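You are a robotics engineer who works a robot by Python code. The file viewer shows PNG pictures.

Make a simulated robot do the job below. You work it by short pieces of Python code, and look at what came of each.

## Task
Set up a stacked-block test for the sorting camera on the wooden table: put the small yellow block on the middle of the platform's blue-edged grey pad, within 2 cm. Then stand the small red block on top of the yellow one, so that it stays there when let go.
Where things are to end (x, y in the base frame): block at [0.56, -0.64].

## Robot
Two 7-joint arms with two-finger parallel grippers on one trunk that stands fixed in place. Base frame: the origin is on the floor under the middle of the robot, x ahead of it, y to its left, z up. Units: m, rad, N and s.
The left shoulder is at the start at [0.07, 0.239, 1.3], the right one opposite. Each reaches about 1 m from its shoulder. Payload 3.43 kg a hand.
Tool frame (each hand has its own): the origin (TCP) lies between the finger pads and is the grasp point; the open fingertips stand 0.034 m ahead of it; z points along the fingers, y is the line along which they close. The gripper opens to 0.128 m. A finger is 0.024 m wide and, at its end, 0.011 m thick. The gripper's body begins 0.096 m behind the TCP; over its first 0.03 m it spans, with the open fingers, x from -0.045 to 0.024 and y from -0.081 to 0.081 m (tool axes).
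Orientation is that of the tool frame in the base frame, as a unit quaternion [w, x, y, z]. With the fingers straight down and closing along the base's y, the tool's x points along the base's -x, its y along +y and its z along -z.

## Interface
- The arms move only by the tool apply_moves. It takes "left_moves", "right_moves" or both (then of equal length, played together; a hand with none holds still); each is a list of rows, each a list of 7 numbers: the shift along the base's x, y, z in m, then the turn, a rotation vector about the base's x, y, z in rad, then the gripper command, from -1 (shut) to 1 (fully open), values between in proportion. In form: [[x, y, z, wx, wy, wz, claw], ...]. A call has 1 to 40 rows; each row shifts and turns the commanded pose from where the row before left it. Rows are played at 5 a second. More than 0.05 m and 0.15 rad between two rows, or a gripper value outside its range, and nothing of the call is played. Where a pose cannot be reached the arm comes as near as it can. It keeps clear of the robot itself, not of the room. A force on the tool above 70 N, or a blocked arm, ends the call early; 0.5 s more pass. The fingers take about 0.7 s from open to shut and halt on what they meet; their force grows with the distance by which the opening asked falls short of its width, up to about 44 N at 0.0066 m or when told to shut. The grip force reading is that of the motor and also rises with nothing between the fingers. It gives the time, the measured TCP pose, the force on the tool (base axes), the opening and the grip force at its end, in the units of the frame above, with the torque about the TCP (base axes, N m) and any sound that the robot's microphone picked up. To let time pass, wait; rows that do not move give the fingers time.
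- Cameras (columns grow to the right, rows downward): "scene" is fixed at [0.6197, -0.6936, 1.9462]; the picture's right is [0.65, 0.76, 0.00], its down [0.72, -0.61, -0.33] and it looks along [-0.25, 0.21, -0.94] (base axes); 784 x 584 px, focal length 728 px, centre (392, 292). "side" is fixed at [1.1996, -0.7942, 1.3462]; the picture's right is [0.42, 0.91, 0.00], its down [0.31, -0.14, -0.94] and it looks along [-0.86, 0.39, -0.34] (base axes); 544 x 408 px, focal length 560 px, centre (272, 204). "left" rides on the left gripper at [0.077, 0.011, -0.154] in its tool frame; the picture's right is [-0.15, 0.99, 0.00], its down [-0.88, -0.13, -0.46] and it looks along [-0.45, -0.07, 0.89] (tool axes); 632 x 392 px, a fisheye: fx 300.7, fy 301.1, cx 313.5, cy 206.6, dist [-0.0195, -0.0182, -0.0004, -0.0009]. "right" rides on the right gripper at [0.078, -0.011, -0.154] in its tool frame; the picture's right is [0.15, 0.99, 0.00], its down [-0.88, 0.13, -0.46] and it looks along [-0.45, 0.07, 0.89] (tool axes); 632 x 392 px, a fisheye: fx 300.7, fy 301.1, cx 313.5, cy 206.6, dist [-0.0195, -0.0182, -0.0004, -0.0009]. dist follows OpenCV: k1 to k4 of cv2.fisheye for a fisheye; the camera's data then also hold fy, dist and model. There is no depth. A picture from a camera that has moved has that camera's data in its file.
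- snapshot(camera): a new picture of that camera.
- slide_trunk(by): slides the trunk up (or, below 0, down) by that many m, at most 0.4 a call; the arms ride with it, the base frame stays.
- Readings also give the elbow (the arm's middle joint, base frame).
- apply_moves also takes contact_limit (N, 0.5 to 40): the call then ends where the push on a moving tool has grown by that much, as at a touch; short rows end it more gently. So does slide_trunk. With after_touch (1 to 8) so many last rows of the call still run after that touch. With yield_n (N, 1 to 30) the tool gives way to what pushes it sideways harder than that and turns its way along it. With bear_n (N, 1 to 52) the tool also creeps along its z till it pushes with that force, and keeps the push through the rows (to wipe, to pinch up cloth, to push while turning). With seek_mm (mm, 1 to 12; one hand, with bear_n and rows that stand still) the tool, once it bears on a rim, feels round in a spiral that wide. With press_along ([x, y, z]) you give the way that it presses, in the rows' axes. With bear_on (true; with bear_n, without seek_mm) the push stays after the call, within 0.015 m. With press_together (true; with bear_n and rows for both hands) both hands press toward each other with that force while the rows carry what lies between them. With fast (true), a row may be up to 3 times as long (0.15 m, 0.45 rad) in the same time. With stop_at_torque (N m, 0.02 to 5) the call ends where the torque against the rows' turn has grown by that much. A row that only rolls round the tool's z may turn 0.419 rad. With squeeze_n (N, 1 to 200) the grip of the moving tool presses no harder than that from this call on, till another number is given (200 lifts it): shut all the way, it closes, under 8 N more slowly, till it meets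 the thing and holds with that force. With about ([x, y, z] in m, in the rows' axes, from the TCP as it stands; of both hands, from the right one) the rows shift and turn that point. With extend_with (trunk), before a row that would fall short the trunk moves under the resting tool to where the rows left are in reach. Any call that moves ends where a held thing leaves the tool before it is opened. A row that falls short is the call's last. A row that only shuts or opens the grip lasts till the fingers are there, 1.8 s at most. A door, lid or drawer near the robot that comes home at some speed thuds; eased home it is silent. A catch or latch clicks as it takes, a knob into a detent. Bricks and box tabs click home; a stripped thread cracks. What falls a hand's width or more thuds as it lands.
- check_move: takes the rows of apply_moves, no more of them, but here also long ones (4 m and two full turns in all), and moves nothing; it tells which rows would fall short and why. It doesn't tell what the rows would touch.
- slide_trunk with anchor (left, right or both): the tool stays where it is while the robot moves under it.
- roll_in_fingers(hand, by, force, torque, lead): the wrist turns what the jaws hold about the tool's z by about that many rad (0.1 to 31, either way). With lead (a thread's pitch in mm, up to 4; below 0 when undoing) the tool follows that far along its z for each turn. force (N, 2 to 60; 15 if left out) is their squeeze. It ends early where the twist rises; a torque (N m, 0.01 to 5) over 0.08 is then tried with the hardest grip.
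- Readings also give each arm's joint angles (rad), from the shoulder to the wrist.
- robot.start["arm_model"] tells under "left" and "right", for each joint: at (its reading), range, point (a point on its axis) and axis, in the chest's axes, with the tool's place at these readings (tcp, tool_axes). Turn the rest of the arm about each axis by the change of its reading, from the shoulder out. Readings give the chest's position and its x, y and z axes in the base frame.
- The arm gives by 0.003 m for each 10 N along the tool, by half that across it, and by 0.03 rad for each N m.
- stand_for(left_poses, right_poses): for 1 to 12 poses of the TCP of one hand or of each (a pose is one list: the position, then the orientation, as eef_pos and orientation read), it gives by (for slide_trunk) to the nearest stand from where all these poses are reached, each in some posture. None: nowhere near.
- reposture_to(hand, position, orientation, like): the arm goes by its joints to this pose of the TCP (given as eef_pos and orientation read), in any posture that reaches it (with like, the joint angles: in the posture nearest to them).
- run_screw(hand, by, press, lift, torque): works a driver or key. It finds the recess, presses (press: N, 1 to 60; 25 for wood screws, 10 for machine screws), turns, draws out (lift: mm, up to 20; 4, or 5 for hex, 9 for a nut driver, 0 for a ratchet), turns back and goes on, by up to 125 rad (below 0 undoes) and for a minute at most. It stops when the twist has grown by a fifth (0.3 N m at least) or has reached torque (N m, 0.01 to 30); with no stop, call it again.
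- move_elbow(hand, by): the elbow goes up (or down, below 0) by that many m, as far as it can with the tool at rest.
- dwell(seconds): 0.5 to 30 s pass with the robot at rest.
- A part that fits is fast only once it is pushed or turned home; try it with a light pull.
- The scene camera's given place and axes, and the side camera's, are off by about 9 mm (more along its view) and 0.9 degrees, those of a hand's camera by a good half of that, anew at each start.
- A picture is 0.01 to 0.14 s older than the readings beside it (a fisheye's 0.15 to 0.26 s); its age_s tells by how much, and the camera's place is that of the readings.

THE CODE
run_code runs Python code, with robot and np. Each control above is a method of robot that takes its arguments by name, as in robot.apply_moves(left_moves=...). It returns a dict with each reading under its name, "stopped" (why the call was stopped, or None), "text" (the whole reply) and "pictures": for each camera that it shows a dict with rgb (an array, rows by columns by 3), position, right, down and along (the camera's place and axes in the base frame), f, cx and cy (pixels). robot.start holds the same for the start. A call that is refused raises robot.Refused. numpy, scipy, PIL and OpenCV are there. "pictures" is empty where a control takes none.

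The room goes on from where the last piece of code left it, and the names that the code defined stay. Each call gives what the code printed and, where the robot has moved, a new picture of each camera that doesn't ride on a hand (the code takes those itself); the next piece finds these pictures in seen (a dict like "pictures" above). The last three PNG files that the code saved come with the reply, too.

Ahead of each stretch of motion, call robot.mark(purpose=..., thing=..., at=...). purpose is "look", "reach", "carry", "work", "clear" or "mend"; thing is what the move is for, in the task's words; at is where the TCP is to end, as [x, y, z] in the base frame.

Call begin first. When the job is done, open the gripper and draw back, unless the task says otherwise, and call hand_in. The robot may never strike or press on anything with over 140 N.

Request:
begin()

```text
The code runs in /workdir/runs/start0.
time: 0.0
left_eef_pos: [0.4397, -0.0557, 1.2265]
left_orientation: [0.0, -0.001, 1.0, 0.0]
left_force: [0.3, -0.6, 0.0]
left_torque: [0.0, -0.02, -0.01]
left_opening: 0.1281
left_grasp_force: 0.1
left_joint angles: [1.885, 0.173, -1.449, 1.927, 1.92, -1.621, 1.785]
left_elbow: [0.4752, 0.2817, 1.4348]
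right_eef_pos: [0.0805, -0.6922, 1.2482]
right_orientation: [-0.001, -0.001, 1.0, 0.002]
right_force: [-0.5, -0.6, -0.4]
right_torque: [-0.02, 0.0, 0.03]
right_opening: 0.1278
right_grasp_force: 0.0
right_joint angles: [2.056, 0.604, 1.1, 1.96, 1.141, 1.581, 0.482]
right_elbow: [0.3595, -0.5072, 1.4707]
trunk travel left (down, up): [-0.78, 0.16]
chest position: [0.0053, -0.0026, 1.2997]
chest axes: [[1.0, 0.0004, -0.0033], [-0.0004, 1.0, 0.002], [0.0033, -0.002, 1.0]]
at 0 s; pictures: scene, side
```

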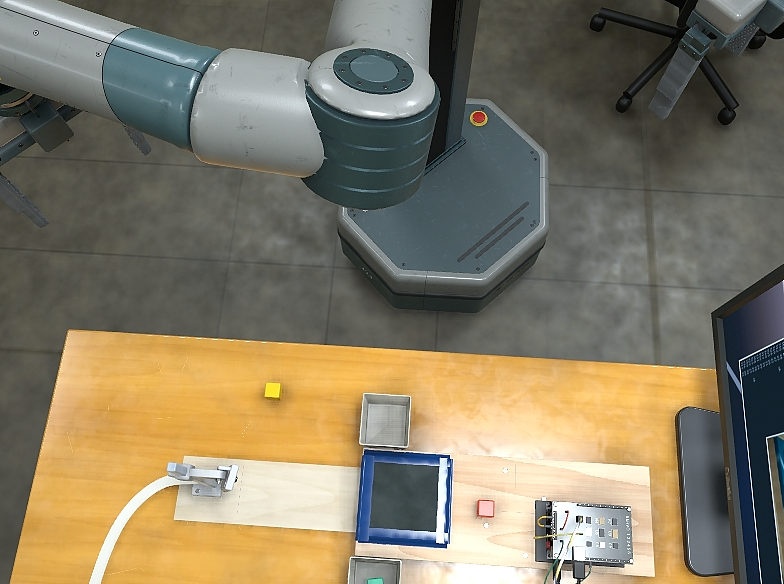

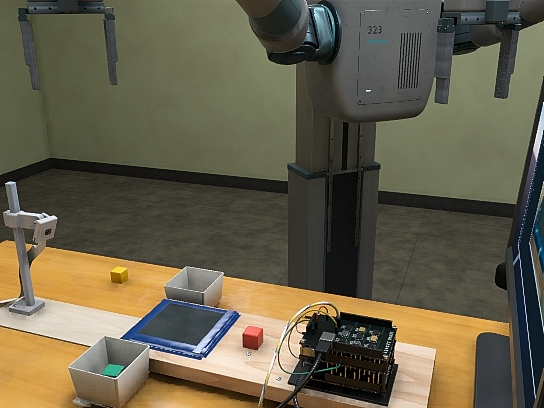

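```python
from PIL import Image
import cv2
print(robot.start.keys())
P=robot.start['pictures']
for k,v in P.items():
    print(k,{a:b for a,b in v.items() if a!='rgb'})
def crop(p,box,s,name):
    im=Image.fromarray(p['rgb']).crop(box); im=im.resize((im.width*s,im.height*s),Image.BICUBIC); im.save(name)
crop(P['scene'],(240,360,520,584),4,'a.png')
crop(P['side'],(90,240,290,400),6,'b.png')
print(robot.start['arm_model'])
```

```text
dict_keys(['stopped', 'text', 'time', 'left_eef_pos', 'left_orientation', 'left_force', 'left_torque', 'left_opening', 'left_grasp_force', 'left_joint angles', 'left_elbow', 'right_eef_pos', 'right_orientation', 'right_force', 'right_torque', 'right_opening', 'right_grasp_force', 'right_joint angles', 'right_elbow', 'trunk travel left (down, up)', 'chest position', 'chest axes', 'pictures', 'arm_model'])
scene {'position': array([ 0.6197, -0.6936,  1.9462]), 'right': array([0.6452, 0.764 , 0.    ]), 'down': array([ 0.7211, -0.6089, -0.3304]), 'along': array([-0.2525,  0.2132, -0.9438]), 'f': 727.6, 'cx': 392.0, 'cy': 292.0, 'age_s': 0.033}
right {'position': array([ 0.0046, -0.7022,  1.404 ]), 'right': array([-0.1473,  0.9891,  0.0043]), 'down': array([0.8812, 0.1293, 0.4548]), 'along': array([ 0.4492,  0.0707, -0.8906]), 'f': 300.7, 'cx': 313.5, 'cy': 206.6, 'fy': 301.1, 'dist': array([-0.0195, -0.0182, -0.0004, -0.0009]), 'model': 'fisheye', 'age_s': 0.221}
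left {'position': array([ 0.3616, -0.0455,  1.3798]), 'right': array([1.438e-01, 9.896e-01, 5.000e-04]), 'down': array([ 0.8803, -0.1281,  0.4568]), 'along': array([ 0.4521, -0.0654, -0.8895]), 'f': 300.7, 'cx': 313.5, 'cy': 206.6, 'fy': 301.1, 'dist': array([-0.0195, -0.0182, -0.0004, -0.0009]), 'model': 'fisheye', 'age_s': 0.18}
side {'position': array([ 1.1996, -0.7942,  1.3462]), 'right': array([0.417 , 0.9089, 0.    ]), 'down': array([ 0.3057, -0.1402, -0.9418]), 'along': array([-0.856 ,  0.3927, -0.3363]), 'f': 560.5, 'cx': 272.0, 'cy': 204.0, 'age_s': 0.05}
{'left': {'at': [1.88565, 0.17244, -1.44862, 1.92772, 1.92021, -1.62124, 1.78512], 'range': [[-1.15192, 2.96706], [-0.40143, 2.56563], [-2.56563, 2.56563], [0.03491, 2.51327], [-2.86234, 2.86234], [-2.00713, 2.00713], [-3.00197, 3.00197]], 'point': [[0.0658, 0.1659, 0.0002], [0.0658, 0.2421, 0.0001], [0.186, 0.2642, 0.0396], [0.4707, 0.2839, 0.1375], [0.478, 0.1729, 0.1545], [0.4297, -0.0505, 0.1666], [0.43, -0.0507, 0.1116]], 'axis': [[0.0, -1.0, 0.002], [-0.3127, 0.0019, 0.9498], [-0.9358, -0.1722, -0.3077], [0.3302, -0.1219, -0.936], [0.211, 0.9761, -0.0527], [-0.9775, 0.211, -0.0065], [-0.0059, 0.0037, 1.0]], 'slides': [False, False, False, False, False, False, False], 'tcp': [0.4311, -0.0514, -0.0694], 'tool_axes': [[-1.0, -0.0017, -0.0059], [-0.0017, 1.0, -0.0037], [0.0059, -0.0037, -1.0]]}, 'right': {'at': [2.05617, 0.60336, 1.09903, 1.95948, 1.14092, 1.58057, 0.48223], 'range': [[-1.15192, 2.96706], [-0.40143, 2.56563], [-2.56563, 2.56563], [0.03491, 2.51327], [-2.86234, 2.86234], [-2.00713, 2.00713], [-3.00197, 3.00197]], 'point': [[0.0658, -0.1607, 0.0009], [0.0658, -0.2368, 0.0011], [0.1592, -0.3096, 0.0509], [0.3557, -0.5035, 0.1725], [0.2741, -0.5796, 0.187], [0.0713, -0.6858, 0.1884], [0.0716, -0.6859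, 0.1334]], 'axis': [[0.0, -1.0, 0.002], [0.4694, -0.0018, -0.883], [0.7271, -0.5667, 0.3876], [0.1903, -0.3761, -0.9068], [-0.886, -0.4637, 0.0063], [0.4637, -0.886, 0.0052], [0.0055, -0.003, -1.0]], 'slides': [False, False, False, False, False, False, False], 'tcp': [0.0726, -0.6865, -0.0476], 'tool_axes': [[-1.0, 0.0, -0.0055], [0.0001, 1.0, -0.003], [0.0055, -0.003, -1.0]]}}
at 0 s; pictures: a.png, b.png
```

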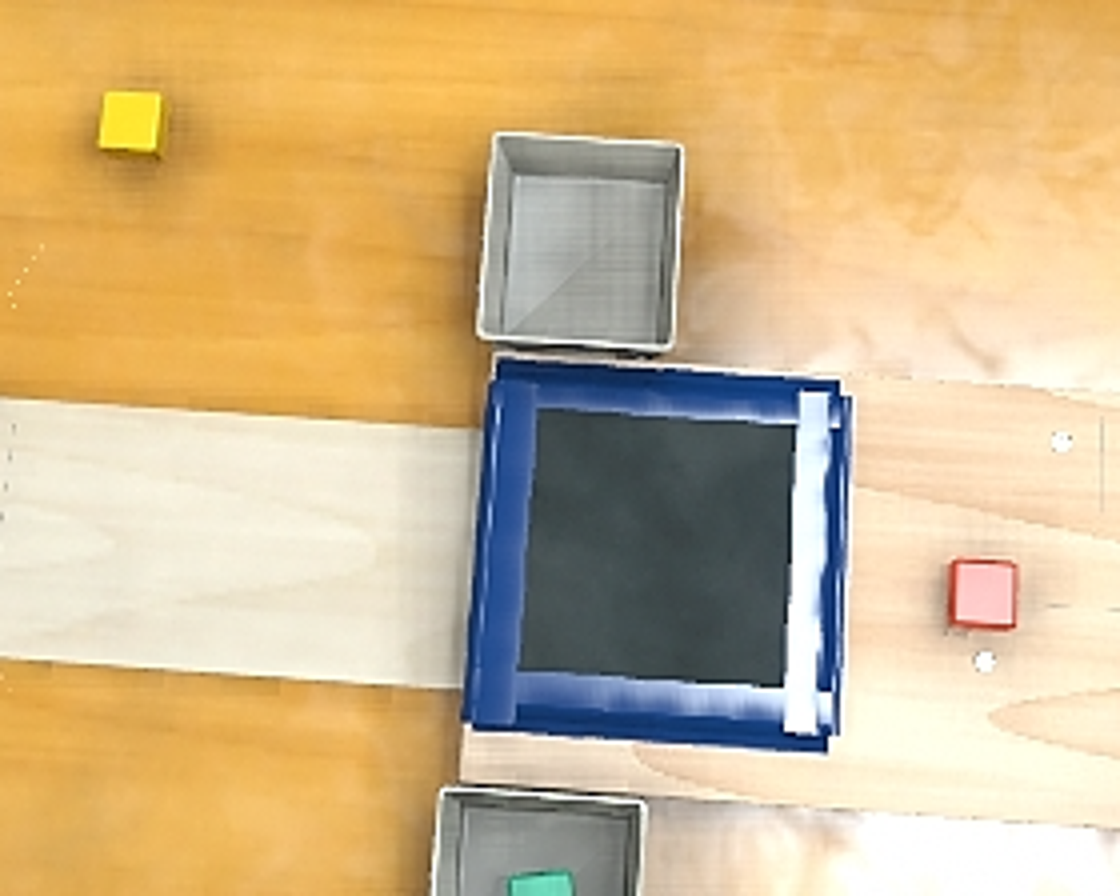

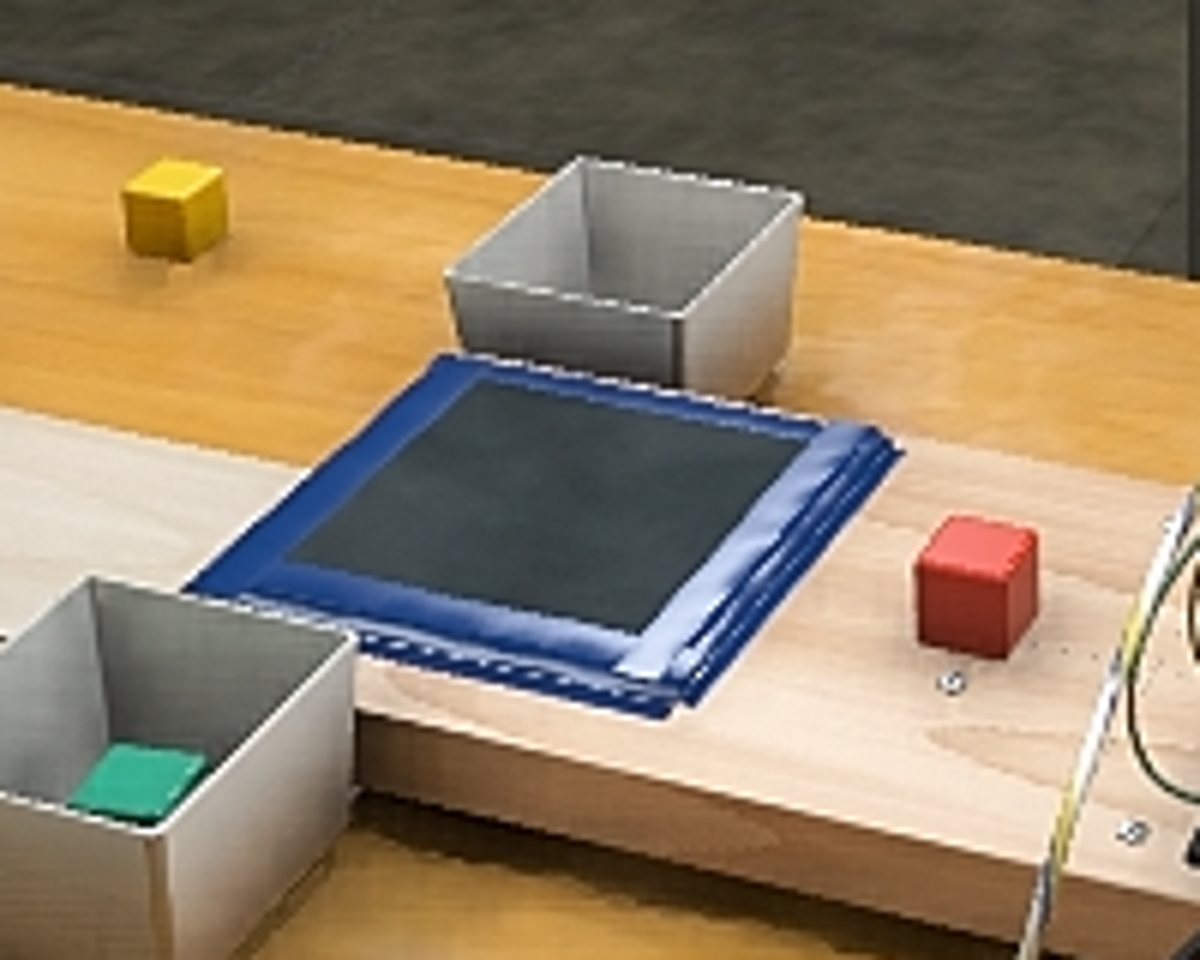

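```python
def ray(p,u,v):
    if p.get('model')=='fisheye':
        K=np.array([[p['f'],0,p['cx']],[0,p['fy'],p['cy']],[0,0,1]])
        x,y=cv2.fisheye.undistortPoints(np.array([[[u,v]]],float),K,np.array(p['dist']))[0,0]
    else:
        x,y=(u-p['cx'])/p['f'],(v-p['cy'])/p['f']
    d=x*p['right']+y*p['down']+p['along']
    return np.array(p['position']),d/np.linalg.norm(d)
def proj(p,X):
    d=np.array(X)-p['position']; c=np.array([d@p['right'],d@p['down'],d@p['along']])
    if p.get('model')=='fisheye':
        r=np.hypot(c[0],c[1]); th=np.arctan2(r,c[2]); k=p['dist']
        t=th*(1+k[0]*th**2+k[1]*th**4+k[2]*th**6+k[3]*th**8)
        return np.array([p['cx']+p['f']*t*c[0]/r,p['cy']+p['fy']*t*c[1]/r])
    return np.array([p['cx']+p['f']*c[0]/c[2],p['cy']+p['f']*c[1]/c[2]])
def tri(*rs):
    A=np.zeros((3,3));b=np.zeros(3)
    for o,d in rs:
        M=np.eye(3)-np.outer(d,d);A+=M;b+=M@o
    X=np.linalg.solve(A,b)
    return X,[round(float(np.linalg.norm(np.cross(X-o,d))),4) for o,d in rs]
def onz(p,u,v,z):
    o,d=ray(p,u,v);return o+d*(z-o[2])/d[2]
np.set_printoptions(precision=4,suppress=True)
sa=lambda x,y:(240+x/4,360+y/4)
sb=lambda x,y:(90+x/6,240+y/6)
pts={'padTL':((538,407),(482,378)),'padTR':((797,424),(810,440)),'padBR':((784,688),(640,634)),'padBL':((519,671),(284,562)),
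'yTL':((105,92),(166,159)),'yTR':((163,93),(224,168)),'yBR':((157,152),(184,200)),'yBL':((99,149),(122,190)),
'rTL':((953,559),(950,515)),'rTR':((1018,562),(1037,527)),'rBR':((1016,629),(1006,577)),'rBL':((950,626),(915,562)),
'binTL':((495,132),(581,158)),'binTR':((684,144),(803,197)),'binBR':((672,349),(679,317)),'binBL':((478,337),(446,274)),
'bin2TL':((442,788),(92,578)),'bin2TR':((646,800),(354,634))}
for k,(a,b) in pts.items():
    print(k,*tri(ray(P['scene'],*sa(*a)),ray(P['side'],*sb(*b))))
crop(P['right'],(0,0,632,392),2,'a.png')
crop(P['left'],(0,0,632,392),2,'b.png')
crop(P['side'],(0,160,140,340),6,'c.png')
```

```text
padTL [ 0.5237 -0.6403  0.9593] [0.0024, 0.0024]
padTR [ 0.5831 -0.5802  0.9606] [0.0004, 0.0004]
padBR [ 0.6426 -0.6382  0.9631] [0.0008, 0.0008]
padBL [ 0.584  -0.6981  0.9612] [0.0025, 0.0025]
yTL [ 0.3416 -0.6833  0.9425] [0.0052, 0.0052]
yTR [ 0.3549 -0.6691  0.9429] [0.0041, 0.0041]
yBR [ 0.3702 -0.683   0.9432] [0.0045, 0.0045]
yBL [ 0.3563 -0.6972  0.9428] [0.005, 0.005]
rTL [ 0.6475 -0.5724  0.9762] [0.0002, 0.0002]
rTR [ 0.6613 -0.5582  0.9777] [0.0011, 0.0011]
rBR [ 0.6762 -0.5721  0.9783] [0.0005, 0.0005]
rBL [ 0.6623 -0.5866  0.9773] [0.0004, 0.0004]
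binTL [ 0.4454 -0.5934  0.9707] [0.0027, 0.0027]
binTR [ 0.4895 -0.5484  0.9706] [0.0013, 0.0013]
binBR [ 0.539  -0.5963  0.9727] [0.0012, 0.0012]
binBL [ 0.4949 -0.641   0.9722] [0.003, 0.003]
bin2TL [ 0.5958 -0.738   0.975 ] [0.0032, 0.0032]
bin2TR [ 0.6395 -0.6936  0.9766] [0.001, 0.001]
at 0 s; pictures: a.png, b.png, c.png
```

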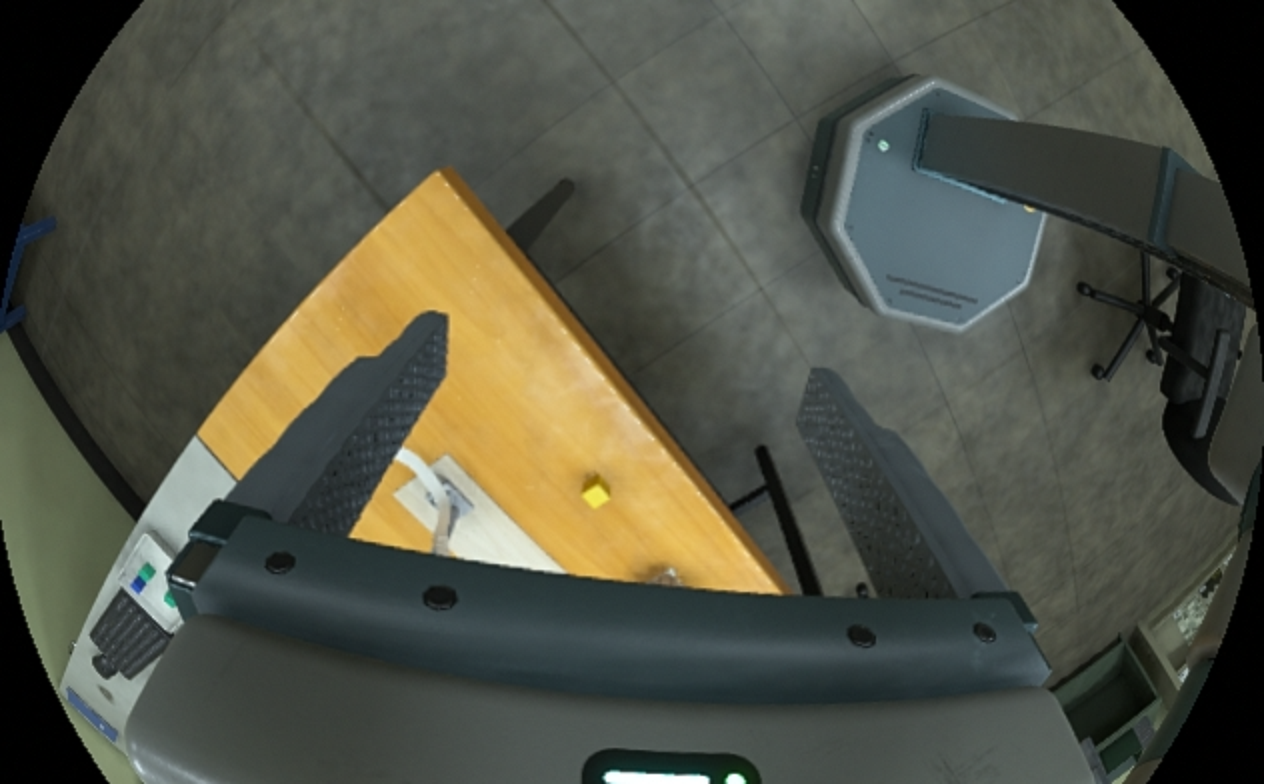

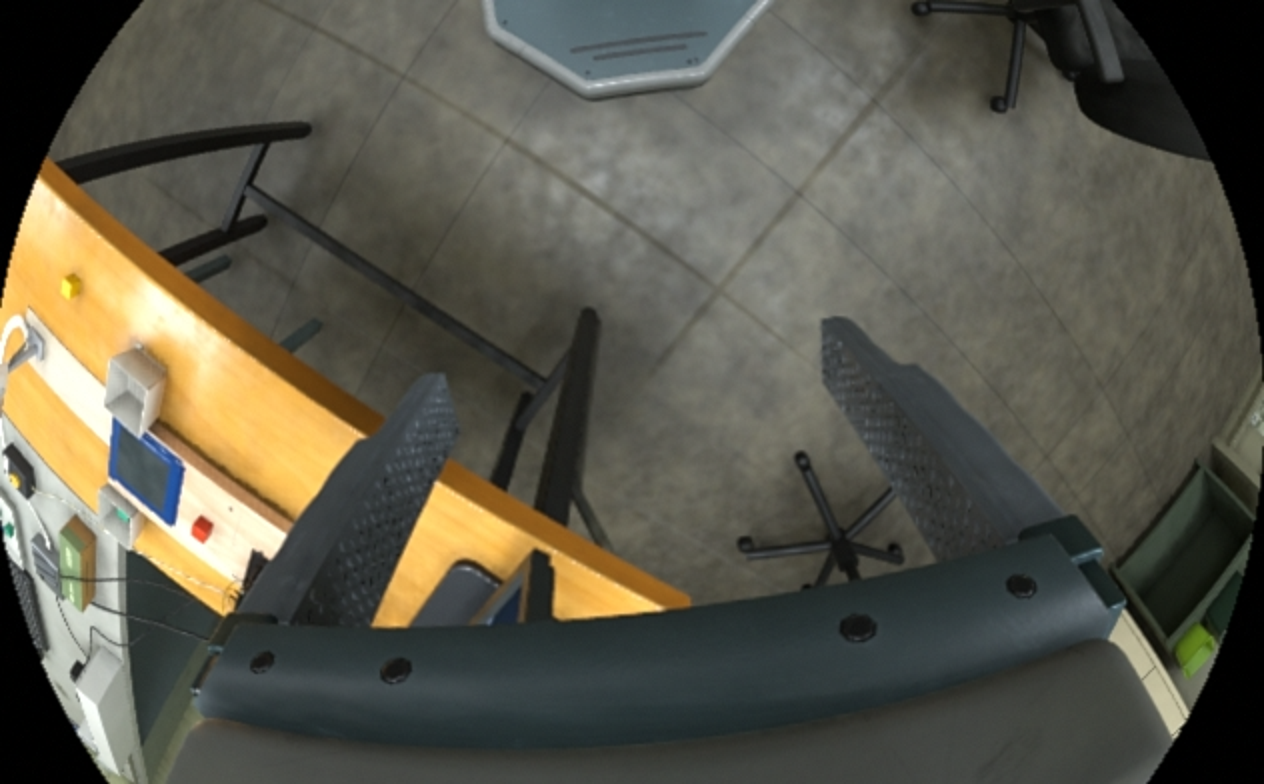

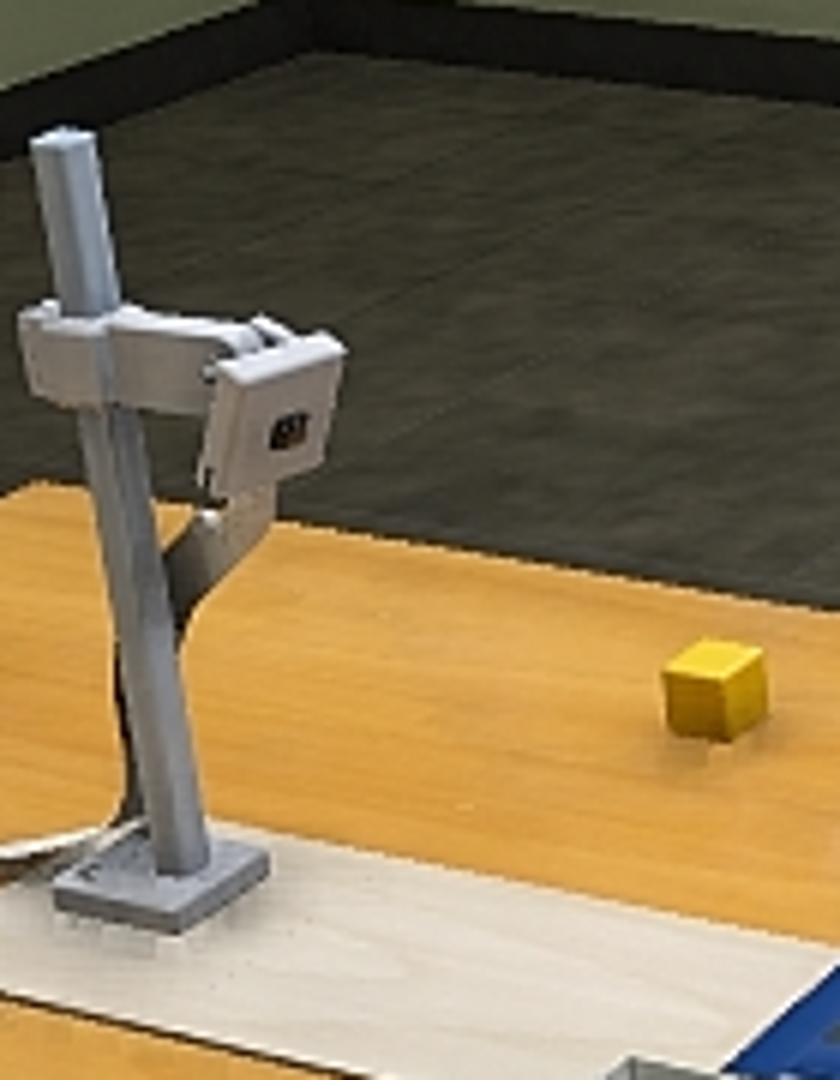

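```python
crop(P['right'],(278,226,318,266),20,'a.png')
crop(P['left'],(20,120,140,290),6,'b.png')
print('post top',tri(ray(P['scene'],174,468),ray(P['side'],65/6,160+135/6)))
print('cam',tri(ray(P['scene'],233,478),ray(P['side'],285/6,160+355/6)))
print('board TL',tri(ray(P['scene'],552,502),ray(P['side'],338,313)))
print('board TR',tri(ray(P['scene'],631,507),ray(P['side'],393,321)))
ys=ray(P['scene'],*sa(131,121)); yb=ray(P['side'],*sb(174,179)); yr=ray(P['right'],298,247.5); yl=ray(P['left'],33.5,143.5)
print(tri(ys,yb,yr,yl),tri(yr,yl),tri(ys,yr))
from scipy.spatial.transform import Rotation as R
def q2R(q): return R.from_quat([q[1],q[2],q[3],q[0]])
def R2q(r):
    q=r.as_quat(); return [q[3],q[0],q[1],q[2]]
Rdown=q2R([0,0,1,0])
def Ryaw(d): return R.from_euler('z',d,degrees=True)*Rdown
for yaw in (-44,46):
    ps=[[0.35,-0.68,0.96],[0.56,-0.64,0.995],[0.645,-0.572,0.995]]
    print(yaw,robot.stand_for(right_poses=[p+R2q(Ryaw(yaw)) for p in ps])['text'])
    p0=np.array(robot.start['right_eef_pos'])
    rows=[list(np.array([0.35,-0.68,1.08])-p0)+[0,0,np.radians(yaw),0],[0,0,-0.12,0,0,0,0],[0,0,0.1,0,0,0,0],[0.21,0.04,0,0,0,0,0],[0,0,-0.065,0,0,0,0],[0.085,0.07,0,0,0,0,0]]
    print(robot.check_move(right_moves=[[float(x) for x in r] for r in rows])['text'])
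crop(P['side'],(230,280,420,408),6,'c.png')
```

```text
post top (array([ 0.4015, -0.819 ,  1.1216]), [0.0058, 0.0058])
cam (array([ 0.4434, -0.7808,  1.0774]), [0.0052, 0.0052])
board TL (array([ 0.7123, -0.4983,  1.0083]), [0.0106, 0.0106])
board TR (array([ 0.7705, -0.4458,  1.0203]), [0.0053, 0.0053])
(array([ 0.3411, -0.6823,  0.9321]), [0.0118, 0.0068, 0.0064, 0.0059]) (array([ 0.3346, -0.6822,  0.9348]), [0.0027, 0.0027]) (array([ 0.3469, -0.6839,  0.913 ]), [0.0037, 0.0037])
-44 by: 0.0
every row is in reach
46 by: 0.0
every row is in reach
at 0 s; pictures: scene, side, a.png, b.png, c.png
```

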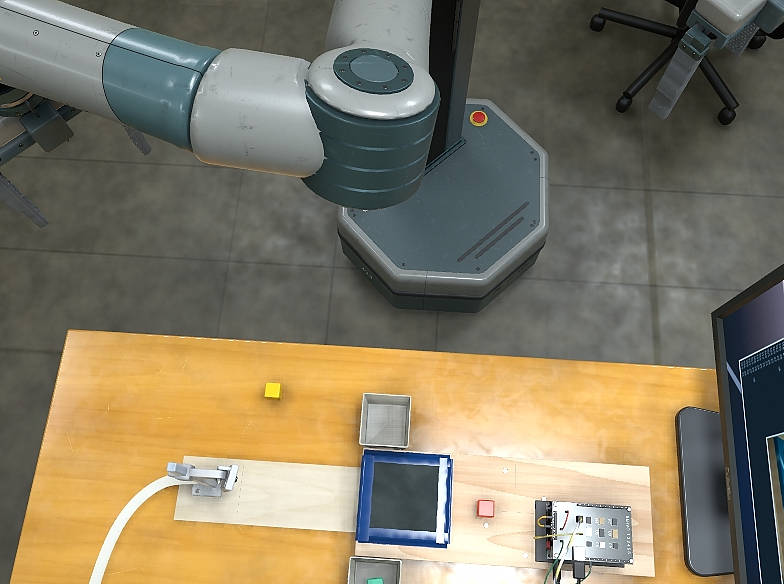

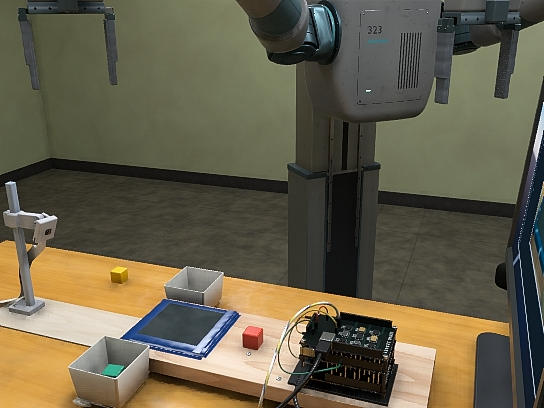

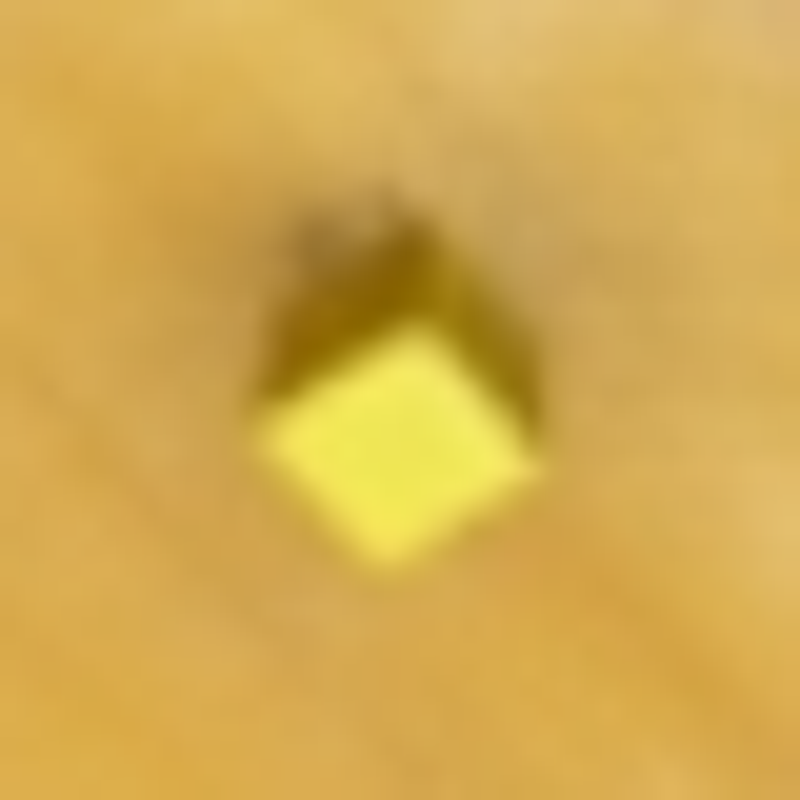

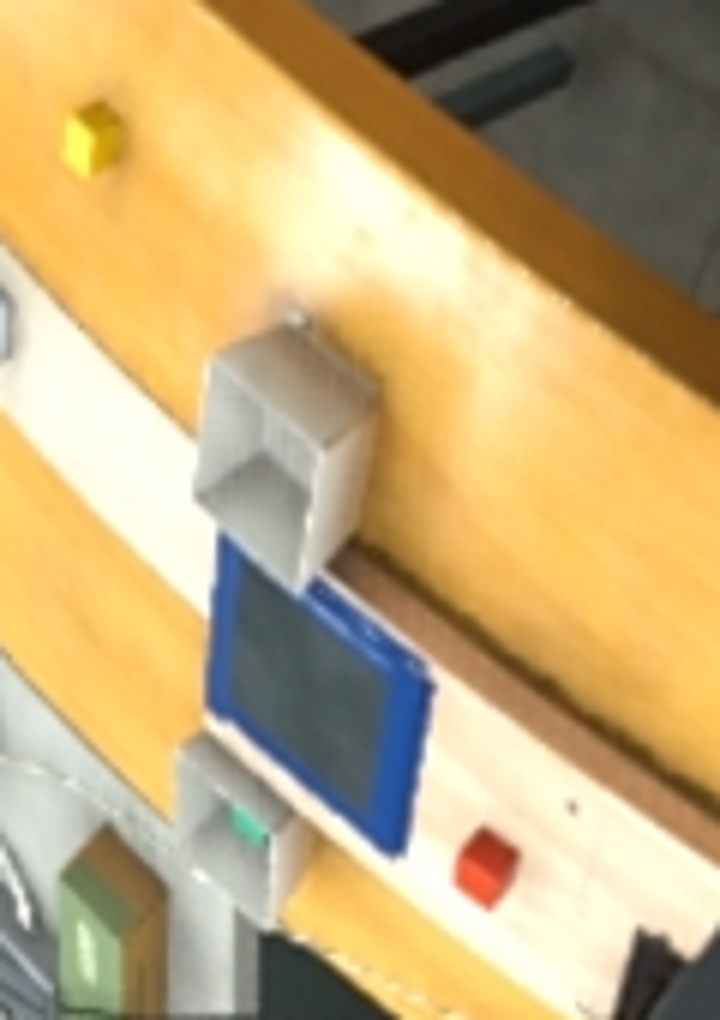

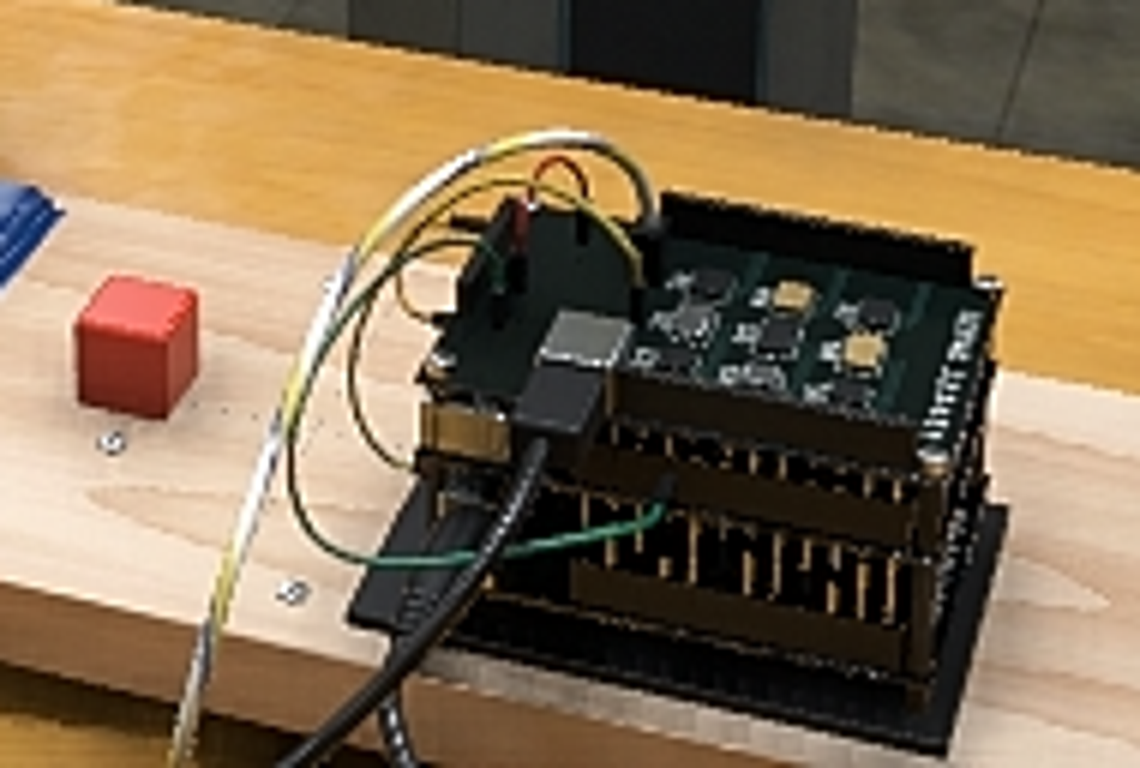

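```python
last=robot.start
def claw(w): return float(np.clip(2*w/0.128-1,-1,1))
def ease(n):
    t=np.linspace(0,1,n+1); return 0.5-0.5*np.cos(np.pi*t)
def mkrows(path,Rt,c0,c1,R0=None,s=None):
    path=np.array(path); n=len(path)-1
    if R0 is None: R0=q2R(last['right_orientation'])
    rv=np.zeros(3) if Rt is None else (Rt*R0.inv()).as_rotvec()
    if s is None: s=ease(n)
    return [[float(x) for x in list(path[i+1]-path[i])+list(rv*(s[i+1]-s[i]))+[c0+(c1-c0)*s[i+1]]] for i in range(n)]
def bez(ctrl,n):
    from scipy.special import comb
    ctrl=np.array(ctrl,float);m=len(ctrl)-1;t=np.linspace(0,1,400)[:,None]
    C=sum(comb(m,i)*t**i*(1-t)**(m-i)*ctrl[i] for i in range(m+1))
    L=np.r_[0,np.cumsum(np.linalg.norm(np.diff(C,axis=0),axis=1))]
    s=ease(n)*L[-1]
    return np.stack([np.interp(s,L,C[:,k]) for k in range(3)],1)
def show(r):
    print({k:r[k] for k in ['stopped','time','right_eef_pos','right_orientation','right_force','right_torque','right_opening','right_grasp_force','right_elbow','chest position']})
p0=np.array(last['right_eef_pos']); p1=np.array([0.337,-0.682,1.02])
rows=mkrows(bez([p0,[0.32,-0.675,1.2],p1],14),Ryaw(-44),1,claw(0.06))
print(np.abs(np.array(rows)).max(0))
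robot.mark(purpose='reach',thing='small yellow block',at=[0.337,-0.682,0.952])
last=robot.apply_moves(right_moves=rows); show(last); print(last['pictures'].keys())
S1={k:robot.snapshot(camera=k)['pictures'][k] for k in ('right','scene','side')}; L1=last
crop(S1['right'],(0,0,632,392),2,'a.png')
```

```text
[0.0352 0.0021 0.0314 0.0005 0.     0.0857 0.9867]
{'stopped': None, 'time': 4.0, 'right_eef_pos': [0.3351, -0.6804, 1.0192], 'right_orientation': [-0.002, 0.376, 0.927, -0.001], 'right_force': [-0.1, 0.6, 1.2], 'right_torque': [0.01, 0.0, 0.03], 'right_opening': 0.0598, 'right_grasp_force': 0.1, 'right_elbow': [0.4775, -0.3736, 1.2727], 'chest position': [0.0049, -0.002, 1.2987]}
dict_keys([])
at 4 s; pictures: scene, side, a.png
```

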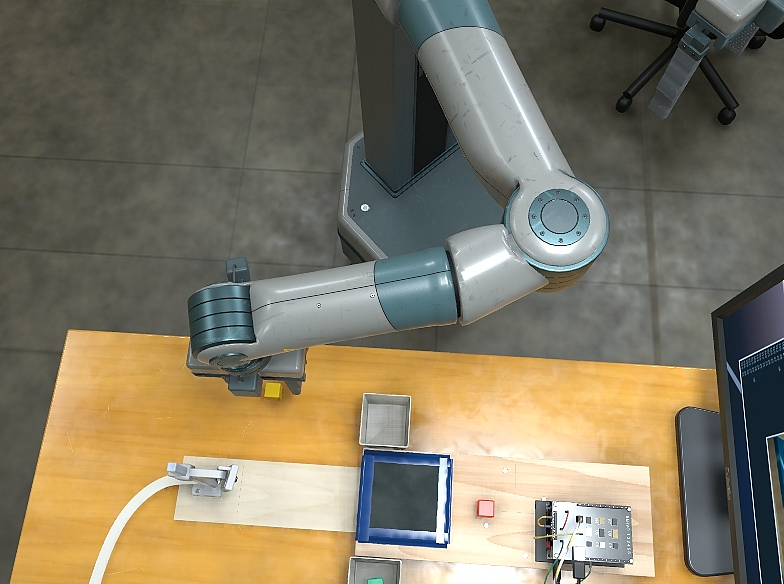

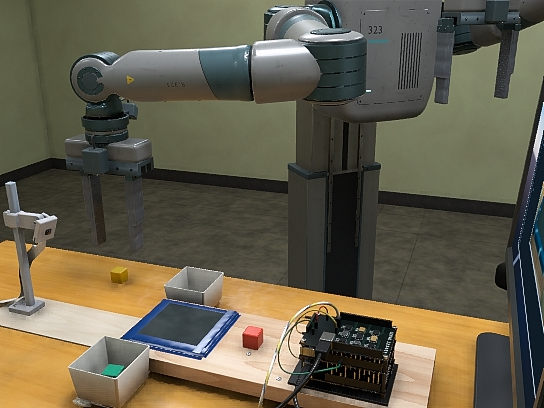

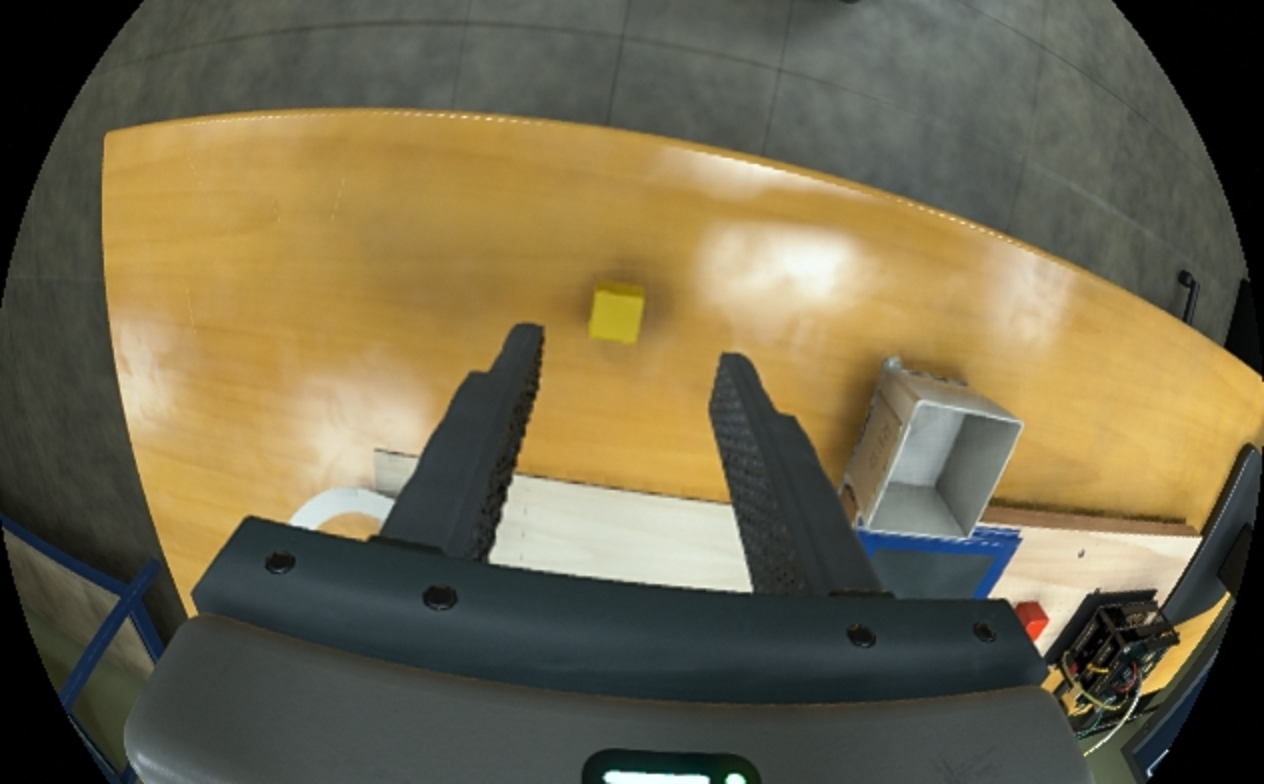

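```python
crop(S1['right'],(245,125,395,215),8,'a.png')
crop(S1['right'],(410,165,610,335),6,'b.png')
crop(S1['side'],(60,130,180,300),6,'c.png')
def toolpt(L,v): return np.array(L['right_eef_pos'])+q2R(L['right_orientation']).apply(v)
for x in (-0.012,0,0.012):
  for y in (-0.03,0.03):
    X=toolpt(L1,[x,y,0.034]); print(x,y,(proj(S1['right'],X)-[245,125])*8,(proj(S1['side'],X)-[60,130])*6)
```

```text
-0.012 -0.03 [164.4371 534.4611] [196.4908 667.2746]
-0.012 0.03 [839.5102 626.1898] [388.2862 698.3174]
0 -0.03 [175.8699 407.6736] [223.709  650.5864]
0 0.03 [866.9597 503.4146] [413.7996 680.911 ]
0.012 -0.03 [188.6348 275.3432] [250.3018 634.2816]
0.012 0.03 [895.034  375.2122] [438.7146 663.9127]
at 4 s; pictures: a.png, b.png, c.png
```

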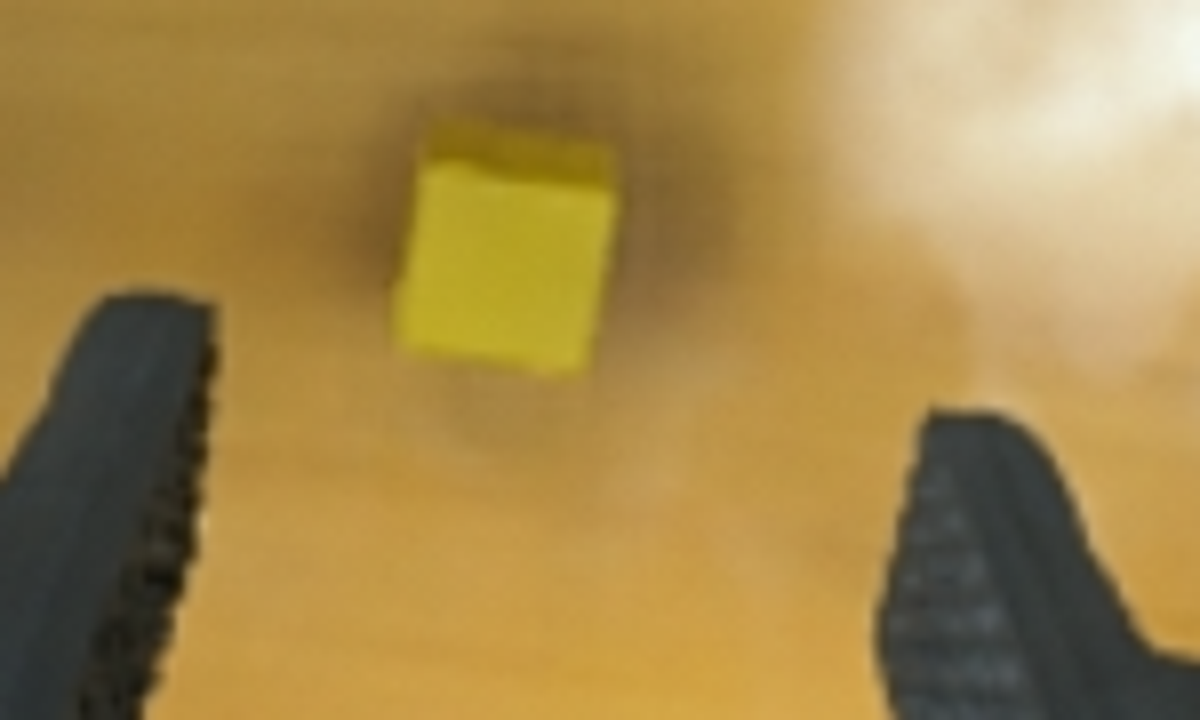

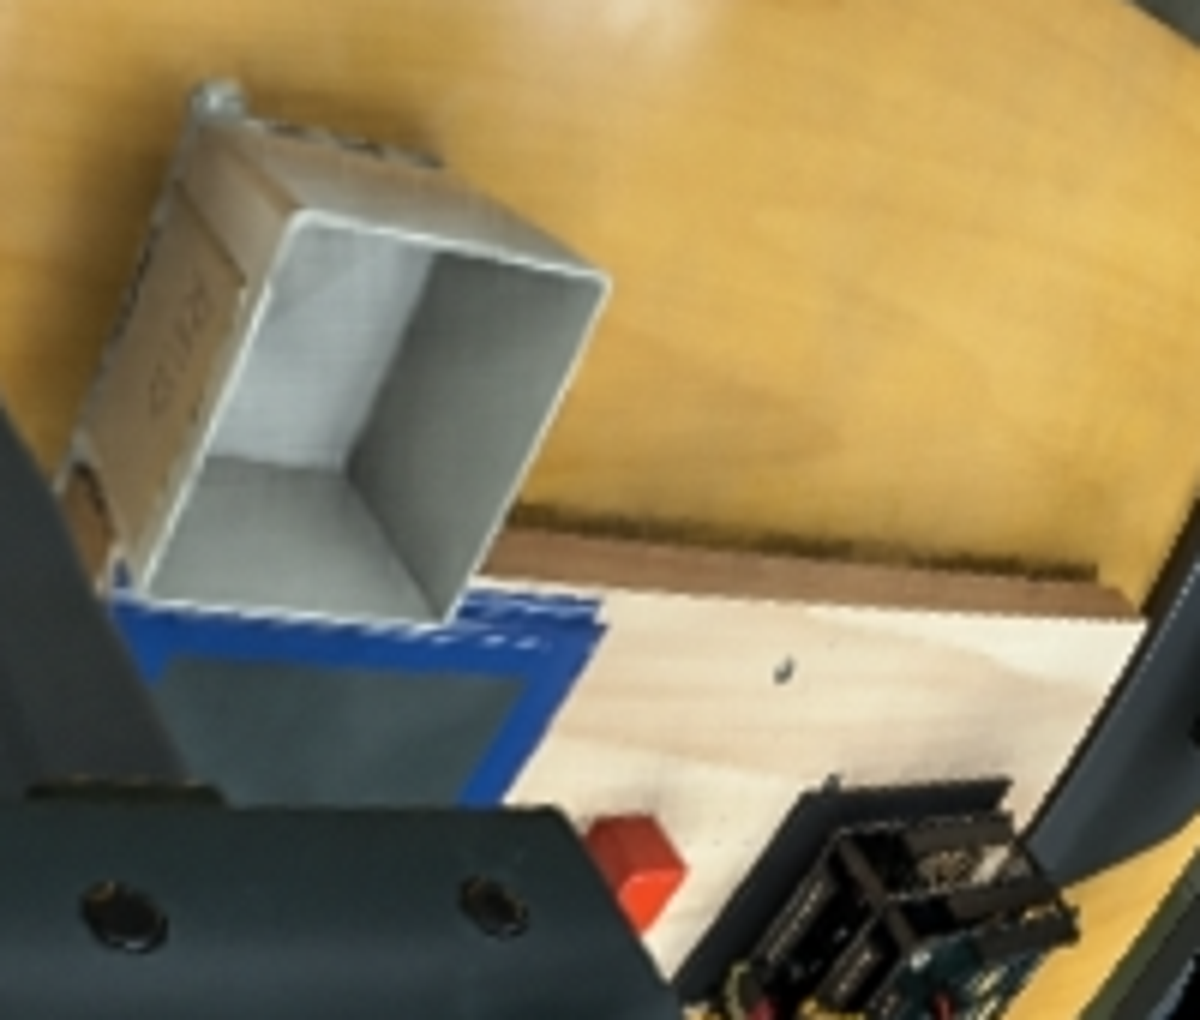

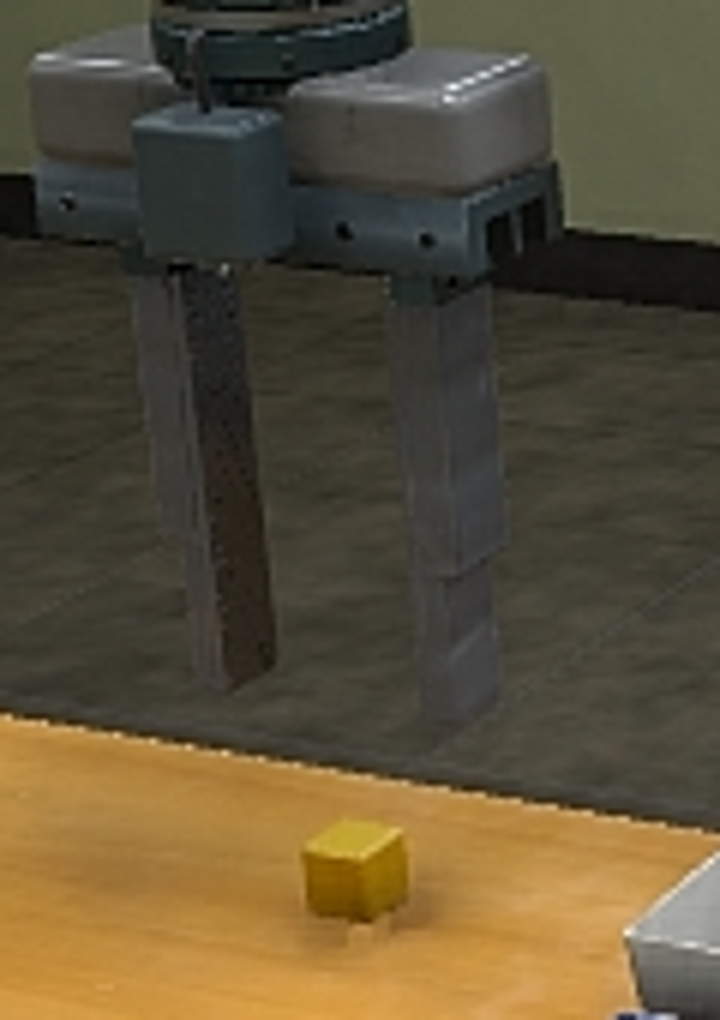

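```python
from scipy.optimize import least_squares
cams=['scene','side','right','left']
def corr(p,e):
    M=np.stack([p['right'],p['down'],p['along']],1); M2=M@R.from_rotvec(e[3:]).as_matrix()
    q=dict(p); q['position']=np.array(p['position'])+M@e[:3]; q['right'],q['down'],q['along']=M2.T; return q
obs=[] # cam, pic, name or known xyz, uv, sigma
for k,(a,b) in pts.items():
    obs.append(('scene',P['scene'],k,sa(*a),0.6)); obs.append(('side',P['side'],k,sb(*b),0.6))
c1=lambda x,y:(245+x/8,125+y/8); c2=lambda x,y:(410+x/6,165+y/6); c3=lambda x,y:(60+x/6,130+y/6)
for k,a in {'yTL':(421,160),'yTR':(618,190),'yBR':(587,378),'yBL':(391,349)}.items(): obs.append(('right',S1['right'],k,c1(*a),0.6))
for k,a in {'binTL':(297,212),'binTR':(610,277),'binBR':(447,625),'binBL':(138,597),'padTL':(170,657),'padTR':(527,680)}.items(): obs.append(('right',S1['right'],k,c2(*a),0.7))
c4=lambda x,y:(278+x/20,226+y/20)
for k,a in {'yTL':(422,318),'yTR':(548,470),'yBR':(385,582),'yBL':(250,432)}.items(): obs.append(('right',P['right'],k,c4(*a),0.6))
c5=lambda x,y:(20+x/6,120+y/6)
for k,a in {'binTL':(210,358),'binTR':(322,452),'binBR':(302,592),'binBL':(195,497),'padTR':(392,690),'padBR':(368,815),'padBL':(228,700)}.items(): obs.append(('left',P['left'],k,c5(*a),1))
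for v,a in [((.012,-.03,.034),(216,303)),((.012,.03,.034),(928,408)),((-.012,.03,.034),(876,640))]: obs.append(('right',S1['right'],toolpt(L1,v),c1(*a),1.5))
for v,a in [((-.012,-.03,.034),(230,692)),((.012,-.03,.034),(277,665)),((-.012,.03,.034),(425,728))]: obs.append(('side',P['side'],toolpt(L1,v),c3(*a),1))
for v,a in [((.012,-.064,.034),(447/2,315/2)),((.012,.064,.034),(812/2,368/2)),((-.012,.064,.034),(797/2,420/2))]: obs.append(('right',P['right'],toolpt(robot.start,v),a,1.5))
def bundle(extra=None):
    names=sorted({o[2] for o in obs if isinstance(o[2],str)})
    X0=[tri(*[ray(o[1],*o[3]) for o in obs if isinstance(o[2],str) and o[2]==n])[0] for n in names]
    sig=np.array([[.005,.005,.008,.009,.009,.009]]*2+[[.003,.003,.004,.005,.005,.005]]*2)
    def f(x):
        E=x[:24].reshape(4,6); X=dict(zip(names,x[24:].reshape(-1,3))); r=[(E/sig).ravel()]
        for c,p,n,uv,s in obs:
            r.append((proj(corr(p,E[cams.index(c)]),X[n] if isinstance(n,str) else n)-uv)/s)
        for g in ('pad','y','r'):
            z=np.array([X[g+t][2] for t in ('TL','TR','BR','BL')]); r.append((z-z.mean())/0.0005)
        if extra: r.append(extra(X))
        return np.concatenate(r)
    s=least_squares(f,np.r_[np.zeros(24),np.ravel(X0)],x_scale=0.005)
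    sd=np.sqrt(np.diag(np.linalg.inv(s.jac.T@s.jac)))
    print('cost',2*s.cost,len(s.fun)-len(s.x))
    return dict(zip(cams,s.x[:24].reshape(4,6))),dict(zip(names,s.x[24:].reshape(-1,3))),dict(zip(names,sd[24:].reshape(-1,3)))
def summ(X,SD,gs=('pad','y','r')):
    for g in gs:
        C=np.array([X[g+t] for t in ('TL','TR','BR','BL')]); a=(C[1]-C[0]+C[2]-C[3])/2;b=(C[3]-C[0]+C[2]-C[1])/2
        print(g,C.mean(0),SD[g+'TL'],np.linalg.norm(a).round(4),np.linalg.norm(b).round(4),np.degrees([np.arctan2(a[1],a[0]),np.arctan2(b[1],b[0])]))
E,X,SD=bundle(); print(E); summ(X,SD)
sd_=corr(P['side'],E['side'])
for n,h in (('yBR',0.02),('rBR',0.02)): print(n,(proj(sd_,X[n]-[0,0,h])-[90,240])*6)
```

```text
cost 48.39614380540263 90
{'scene': array([-0.0028, -0.0038,  0.0047,  0.0145, -0.0064,  0.0197]), 'side': array([-0.0027, -0.0013, -0.0052,  0.0052, -0.004 ,  0.0064]), 'right': array([-0.0034, -0.0022, -0.0019,  0.0012,  0.004 , -0.0026]), 'left': array([-0.0008, -0.0042, -0.0019,  0.0055, -0.0025,  0.0052])}
pad [ 0.5592 -0.6389  0.9532] [0.0011 0.0008 0.0012] 0.0858 0.0834 [ 45.1958 -44.9628]
y [ 0.3284 -0.6822  0.9385] [0.0006 0.0006 0.0011] 0.0205 0.0207 [ 45.4492 -43.9915]
r [ 0.6399 -0.5709  0.9689] [0.0017 0.0012 0.0016] 0.0203 0.0203 [ 46.3848 -44.3047]
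yBR [191.8131 266.1555]
rBR [1006.645   662.7489]
at 4 s; pictures: none, as the robot has not moved
```

```python
p0=np.array(last['right_eef_pos']); p1=np.array([0.3284,-0.6822,0.9575])
rows=mkrows(bez([p0,[p1[0],p1[1],0.995],p1],6),Ryaw(-44.3),claw(0.06),claw(0.044))
robot.mark(purpose='reach',thing='small yellow block',at=p1.tolist())
last=robot.apply_moves(right_moves=rows); show(last)
def snap(): return {k:robot.snapshot(camera=k)['pictures'][k] for k in ('right','scene','side')}
S2=snap(); L2=last
crop(S2['right'],(245,140,395,230),8,'a.png')
crop(S2['side'],(85,240,155,300),12,'b.png')
pc=corr(S2['right'],E['right'])
for t in ('TL','TR','BR','BL'): print((proj(pc,X['y'+t])-[245,140])*8)
```

```text
{'stopped': None, 'time': 5.7, 'right_eef_pos': [0.33, -0.6816, 0.9585], 'right_orientation': [0.002, 0.375, 0.927, -0.002], 'right_force': [-0.2, 0.5, -0.2], 'right_torque': [0.02, 0.0, -0.02], 'right_opening': 0.0457, 'right_grasp_force': 0.1, 'right_elbow': [0.4731, -0.3735, 1.2356], 'chest position': [0.0049, -0.002, 1.2987]}
[433.6298 283.5447]
[688.3448 322.0697]
[647.3406 553.6092]
[398.602  517.2518]
at 6 s; pictures: scene, side, a.png, b.png
```

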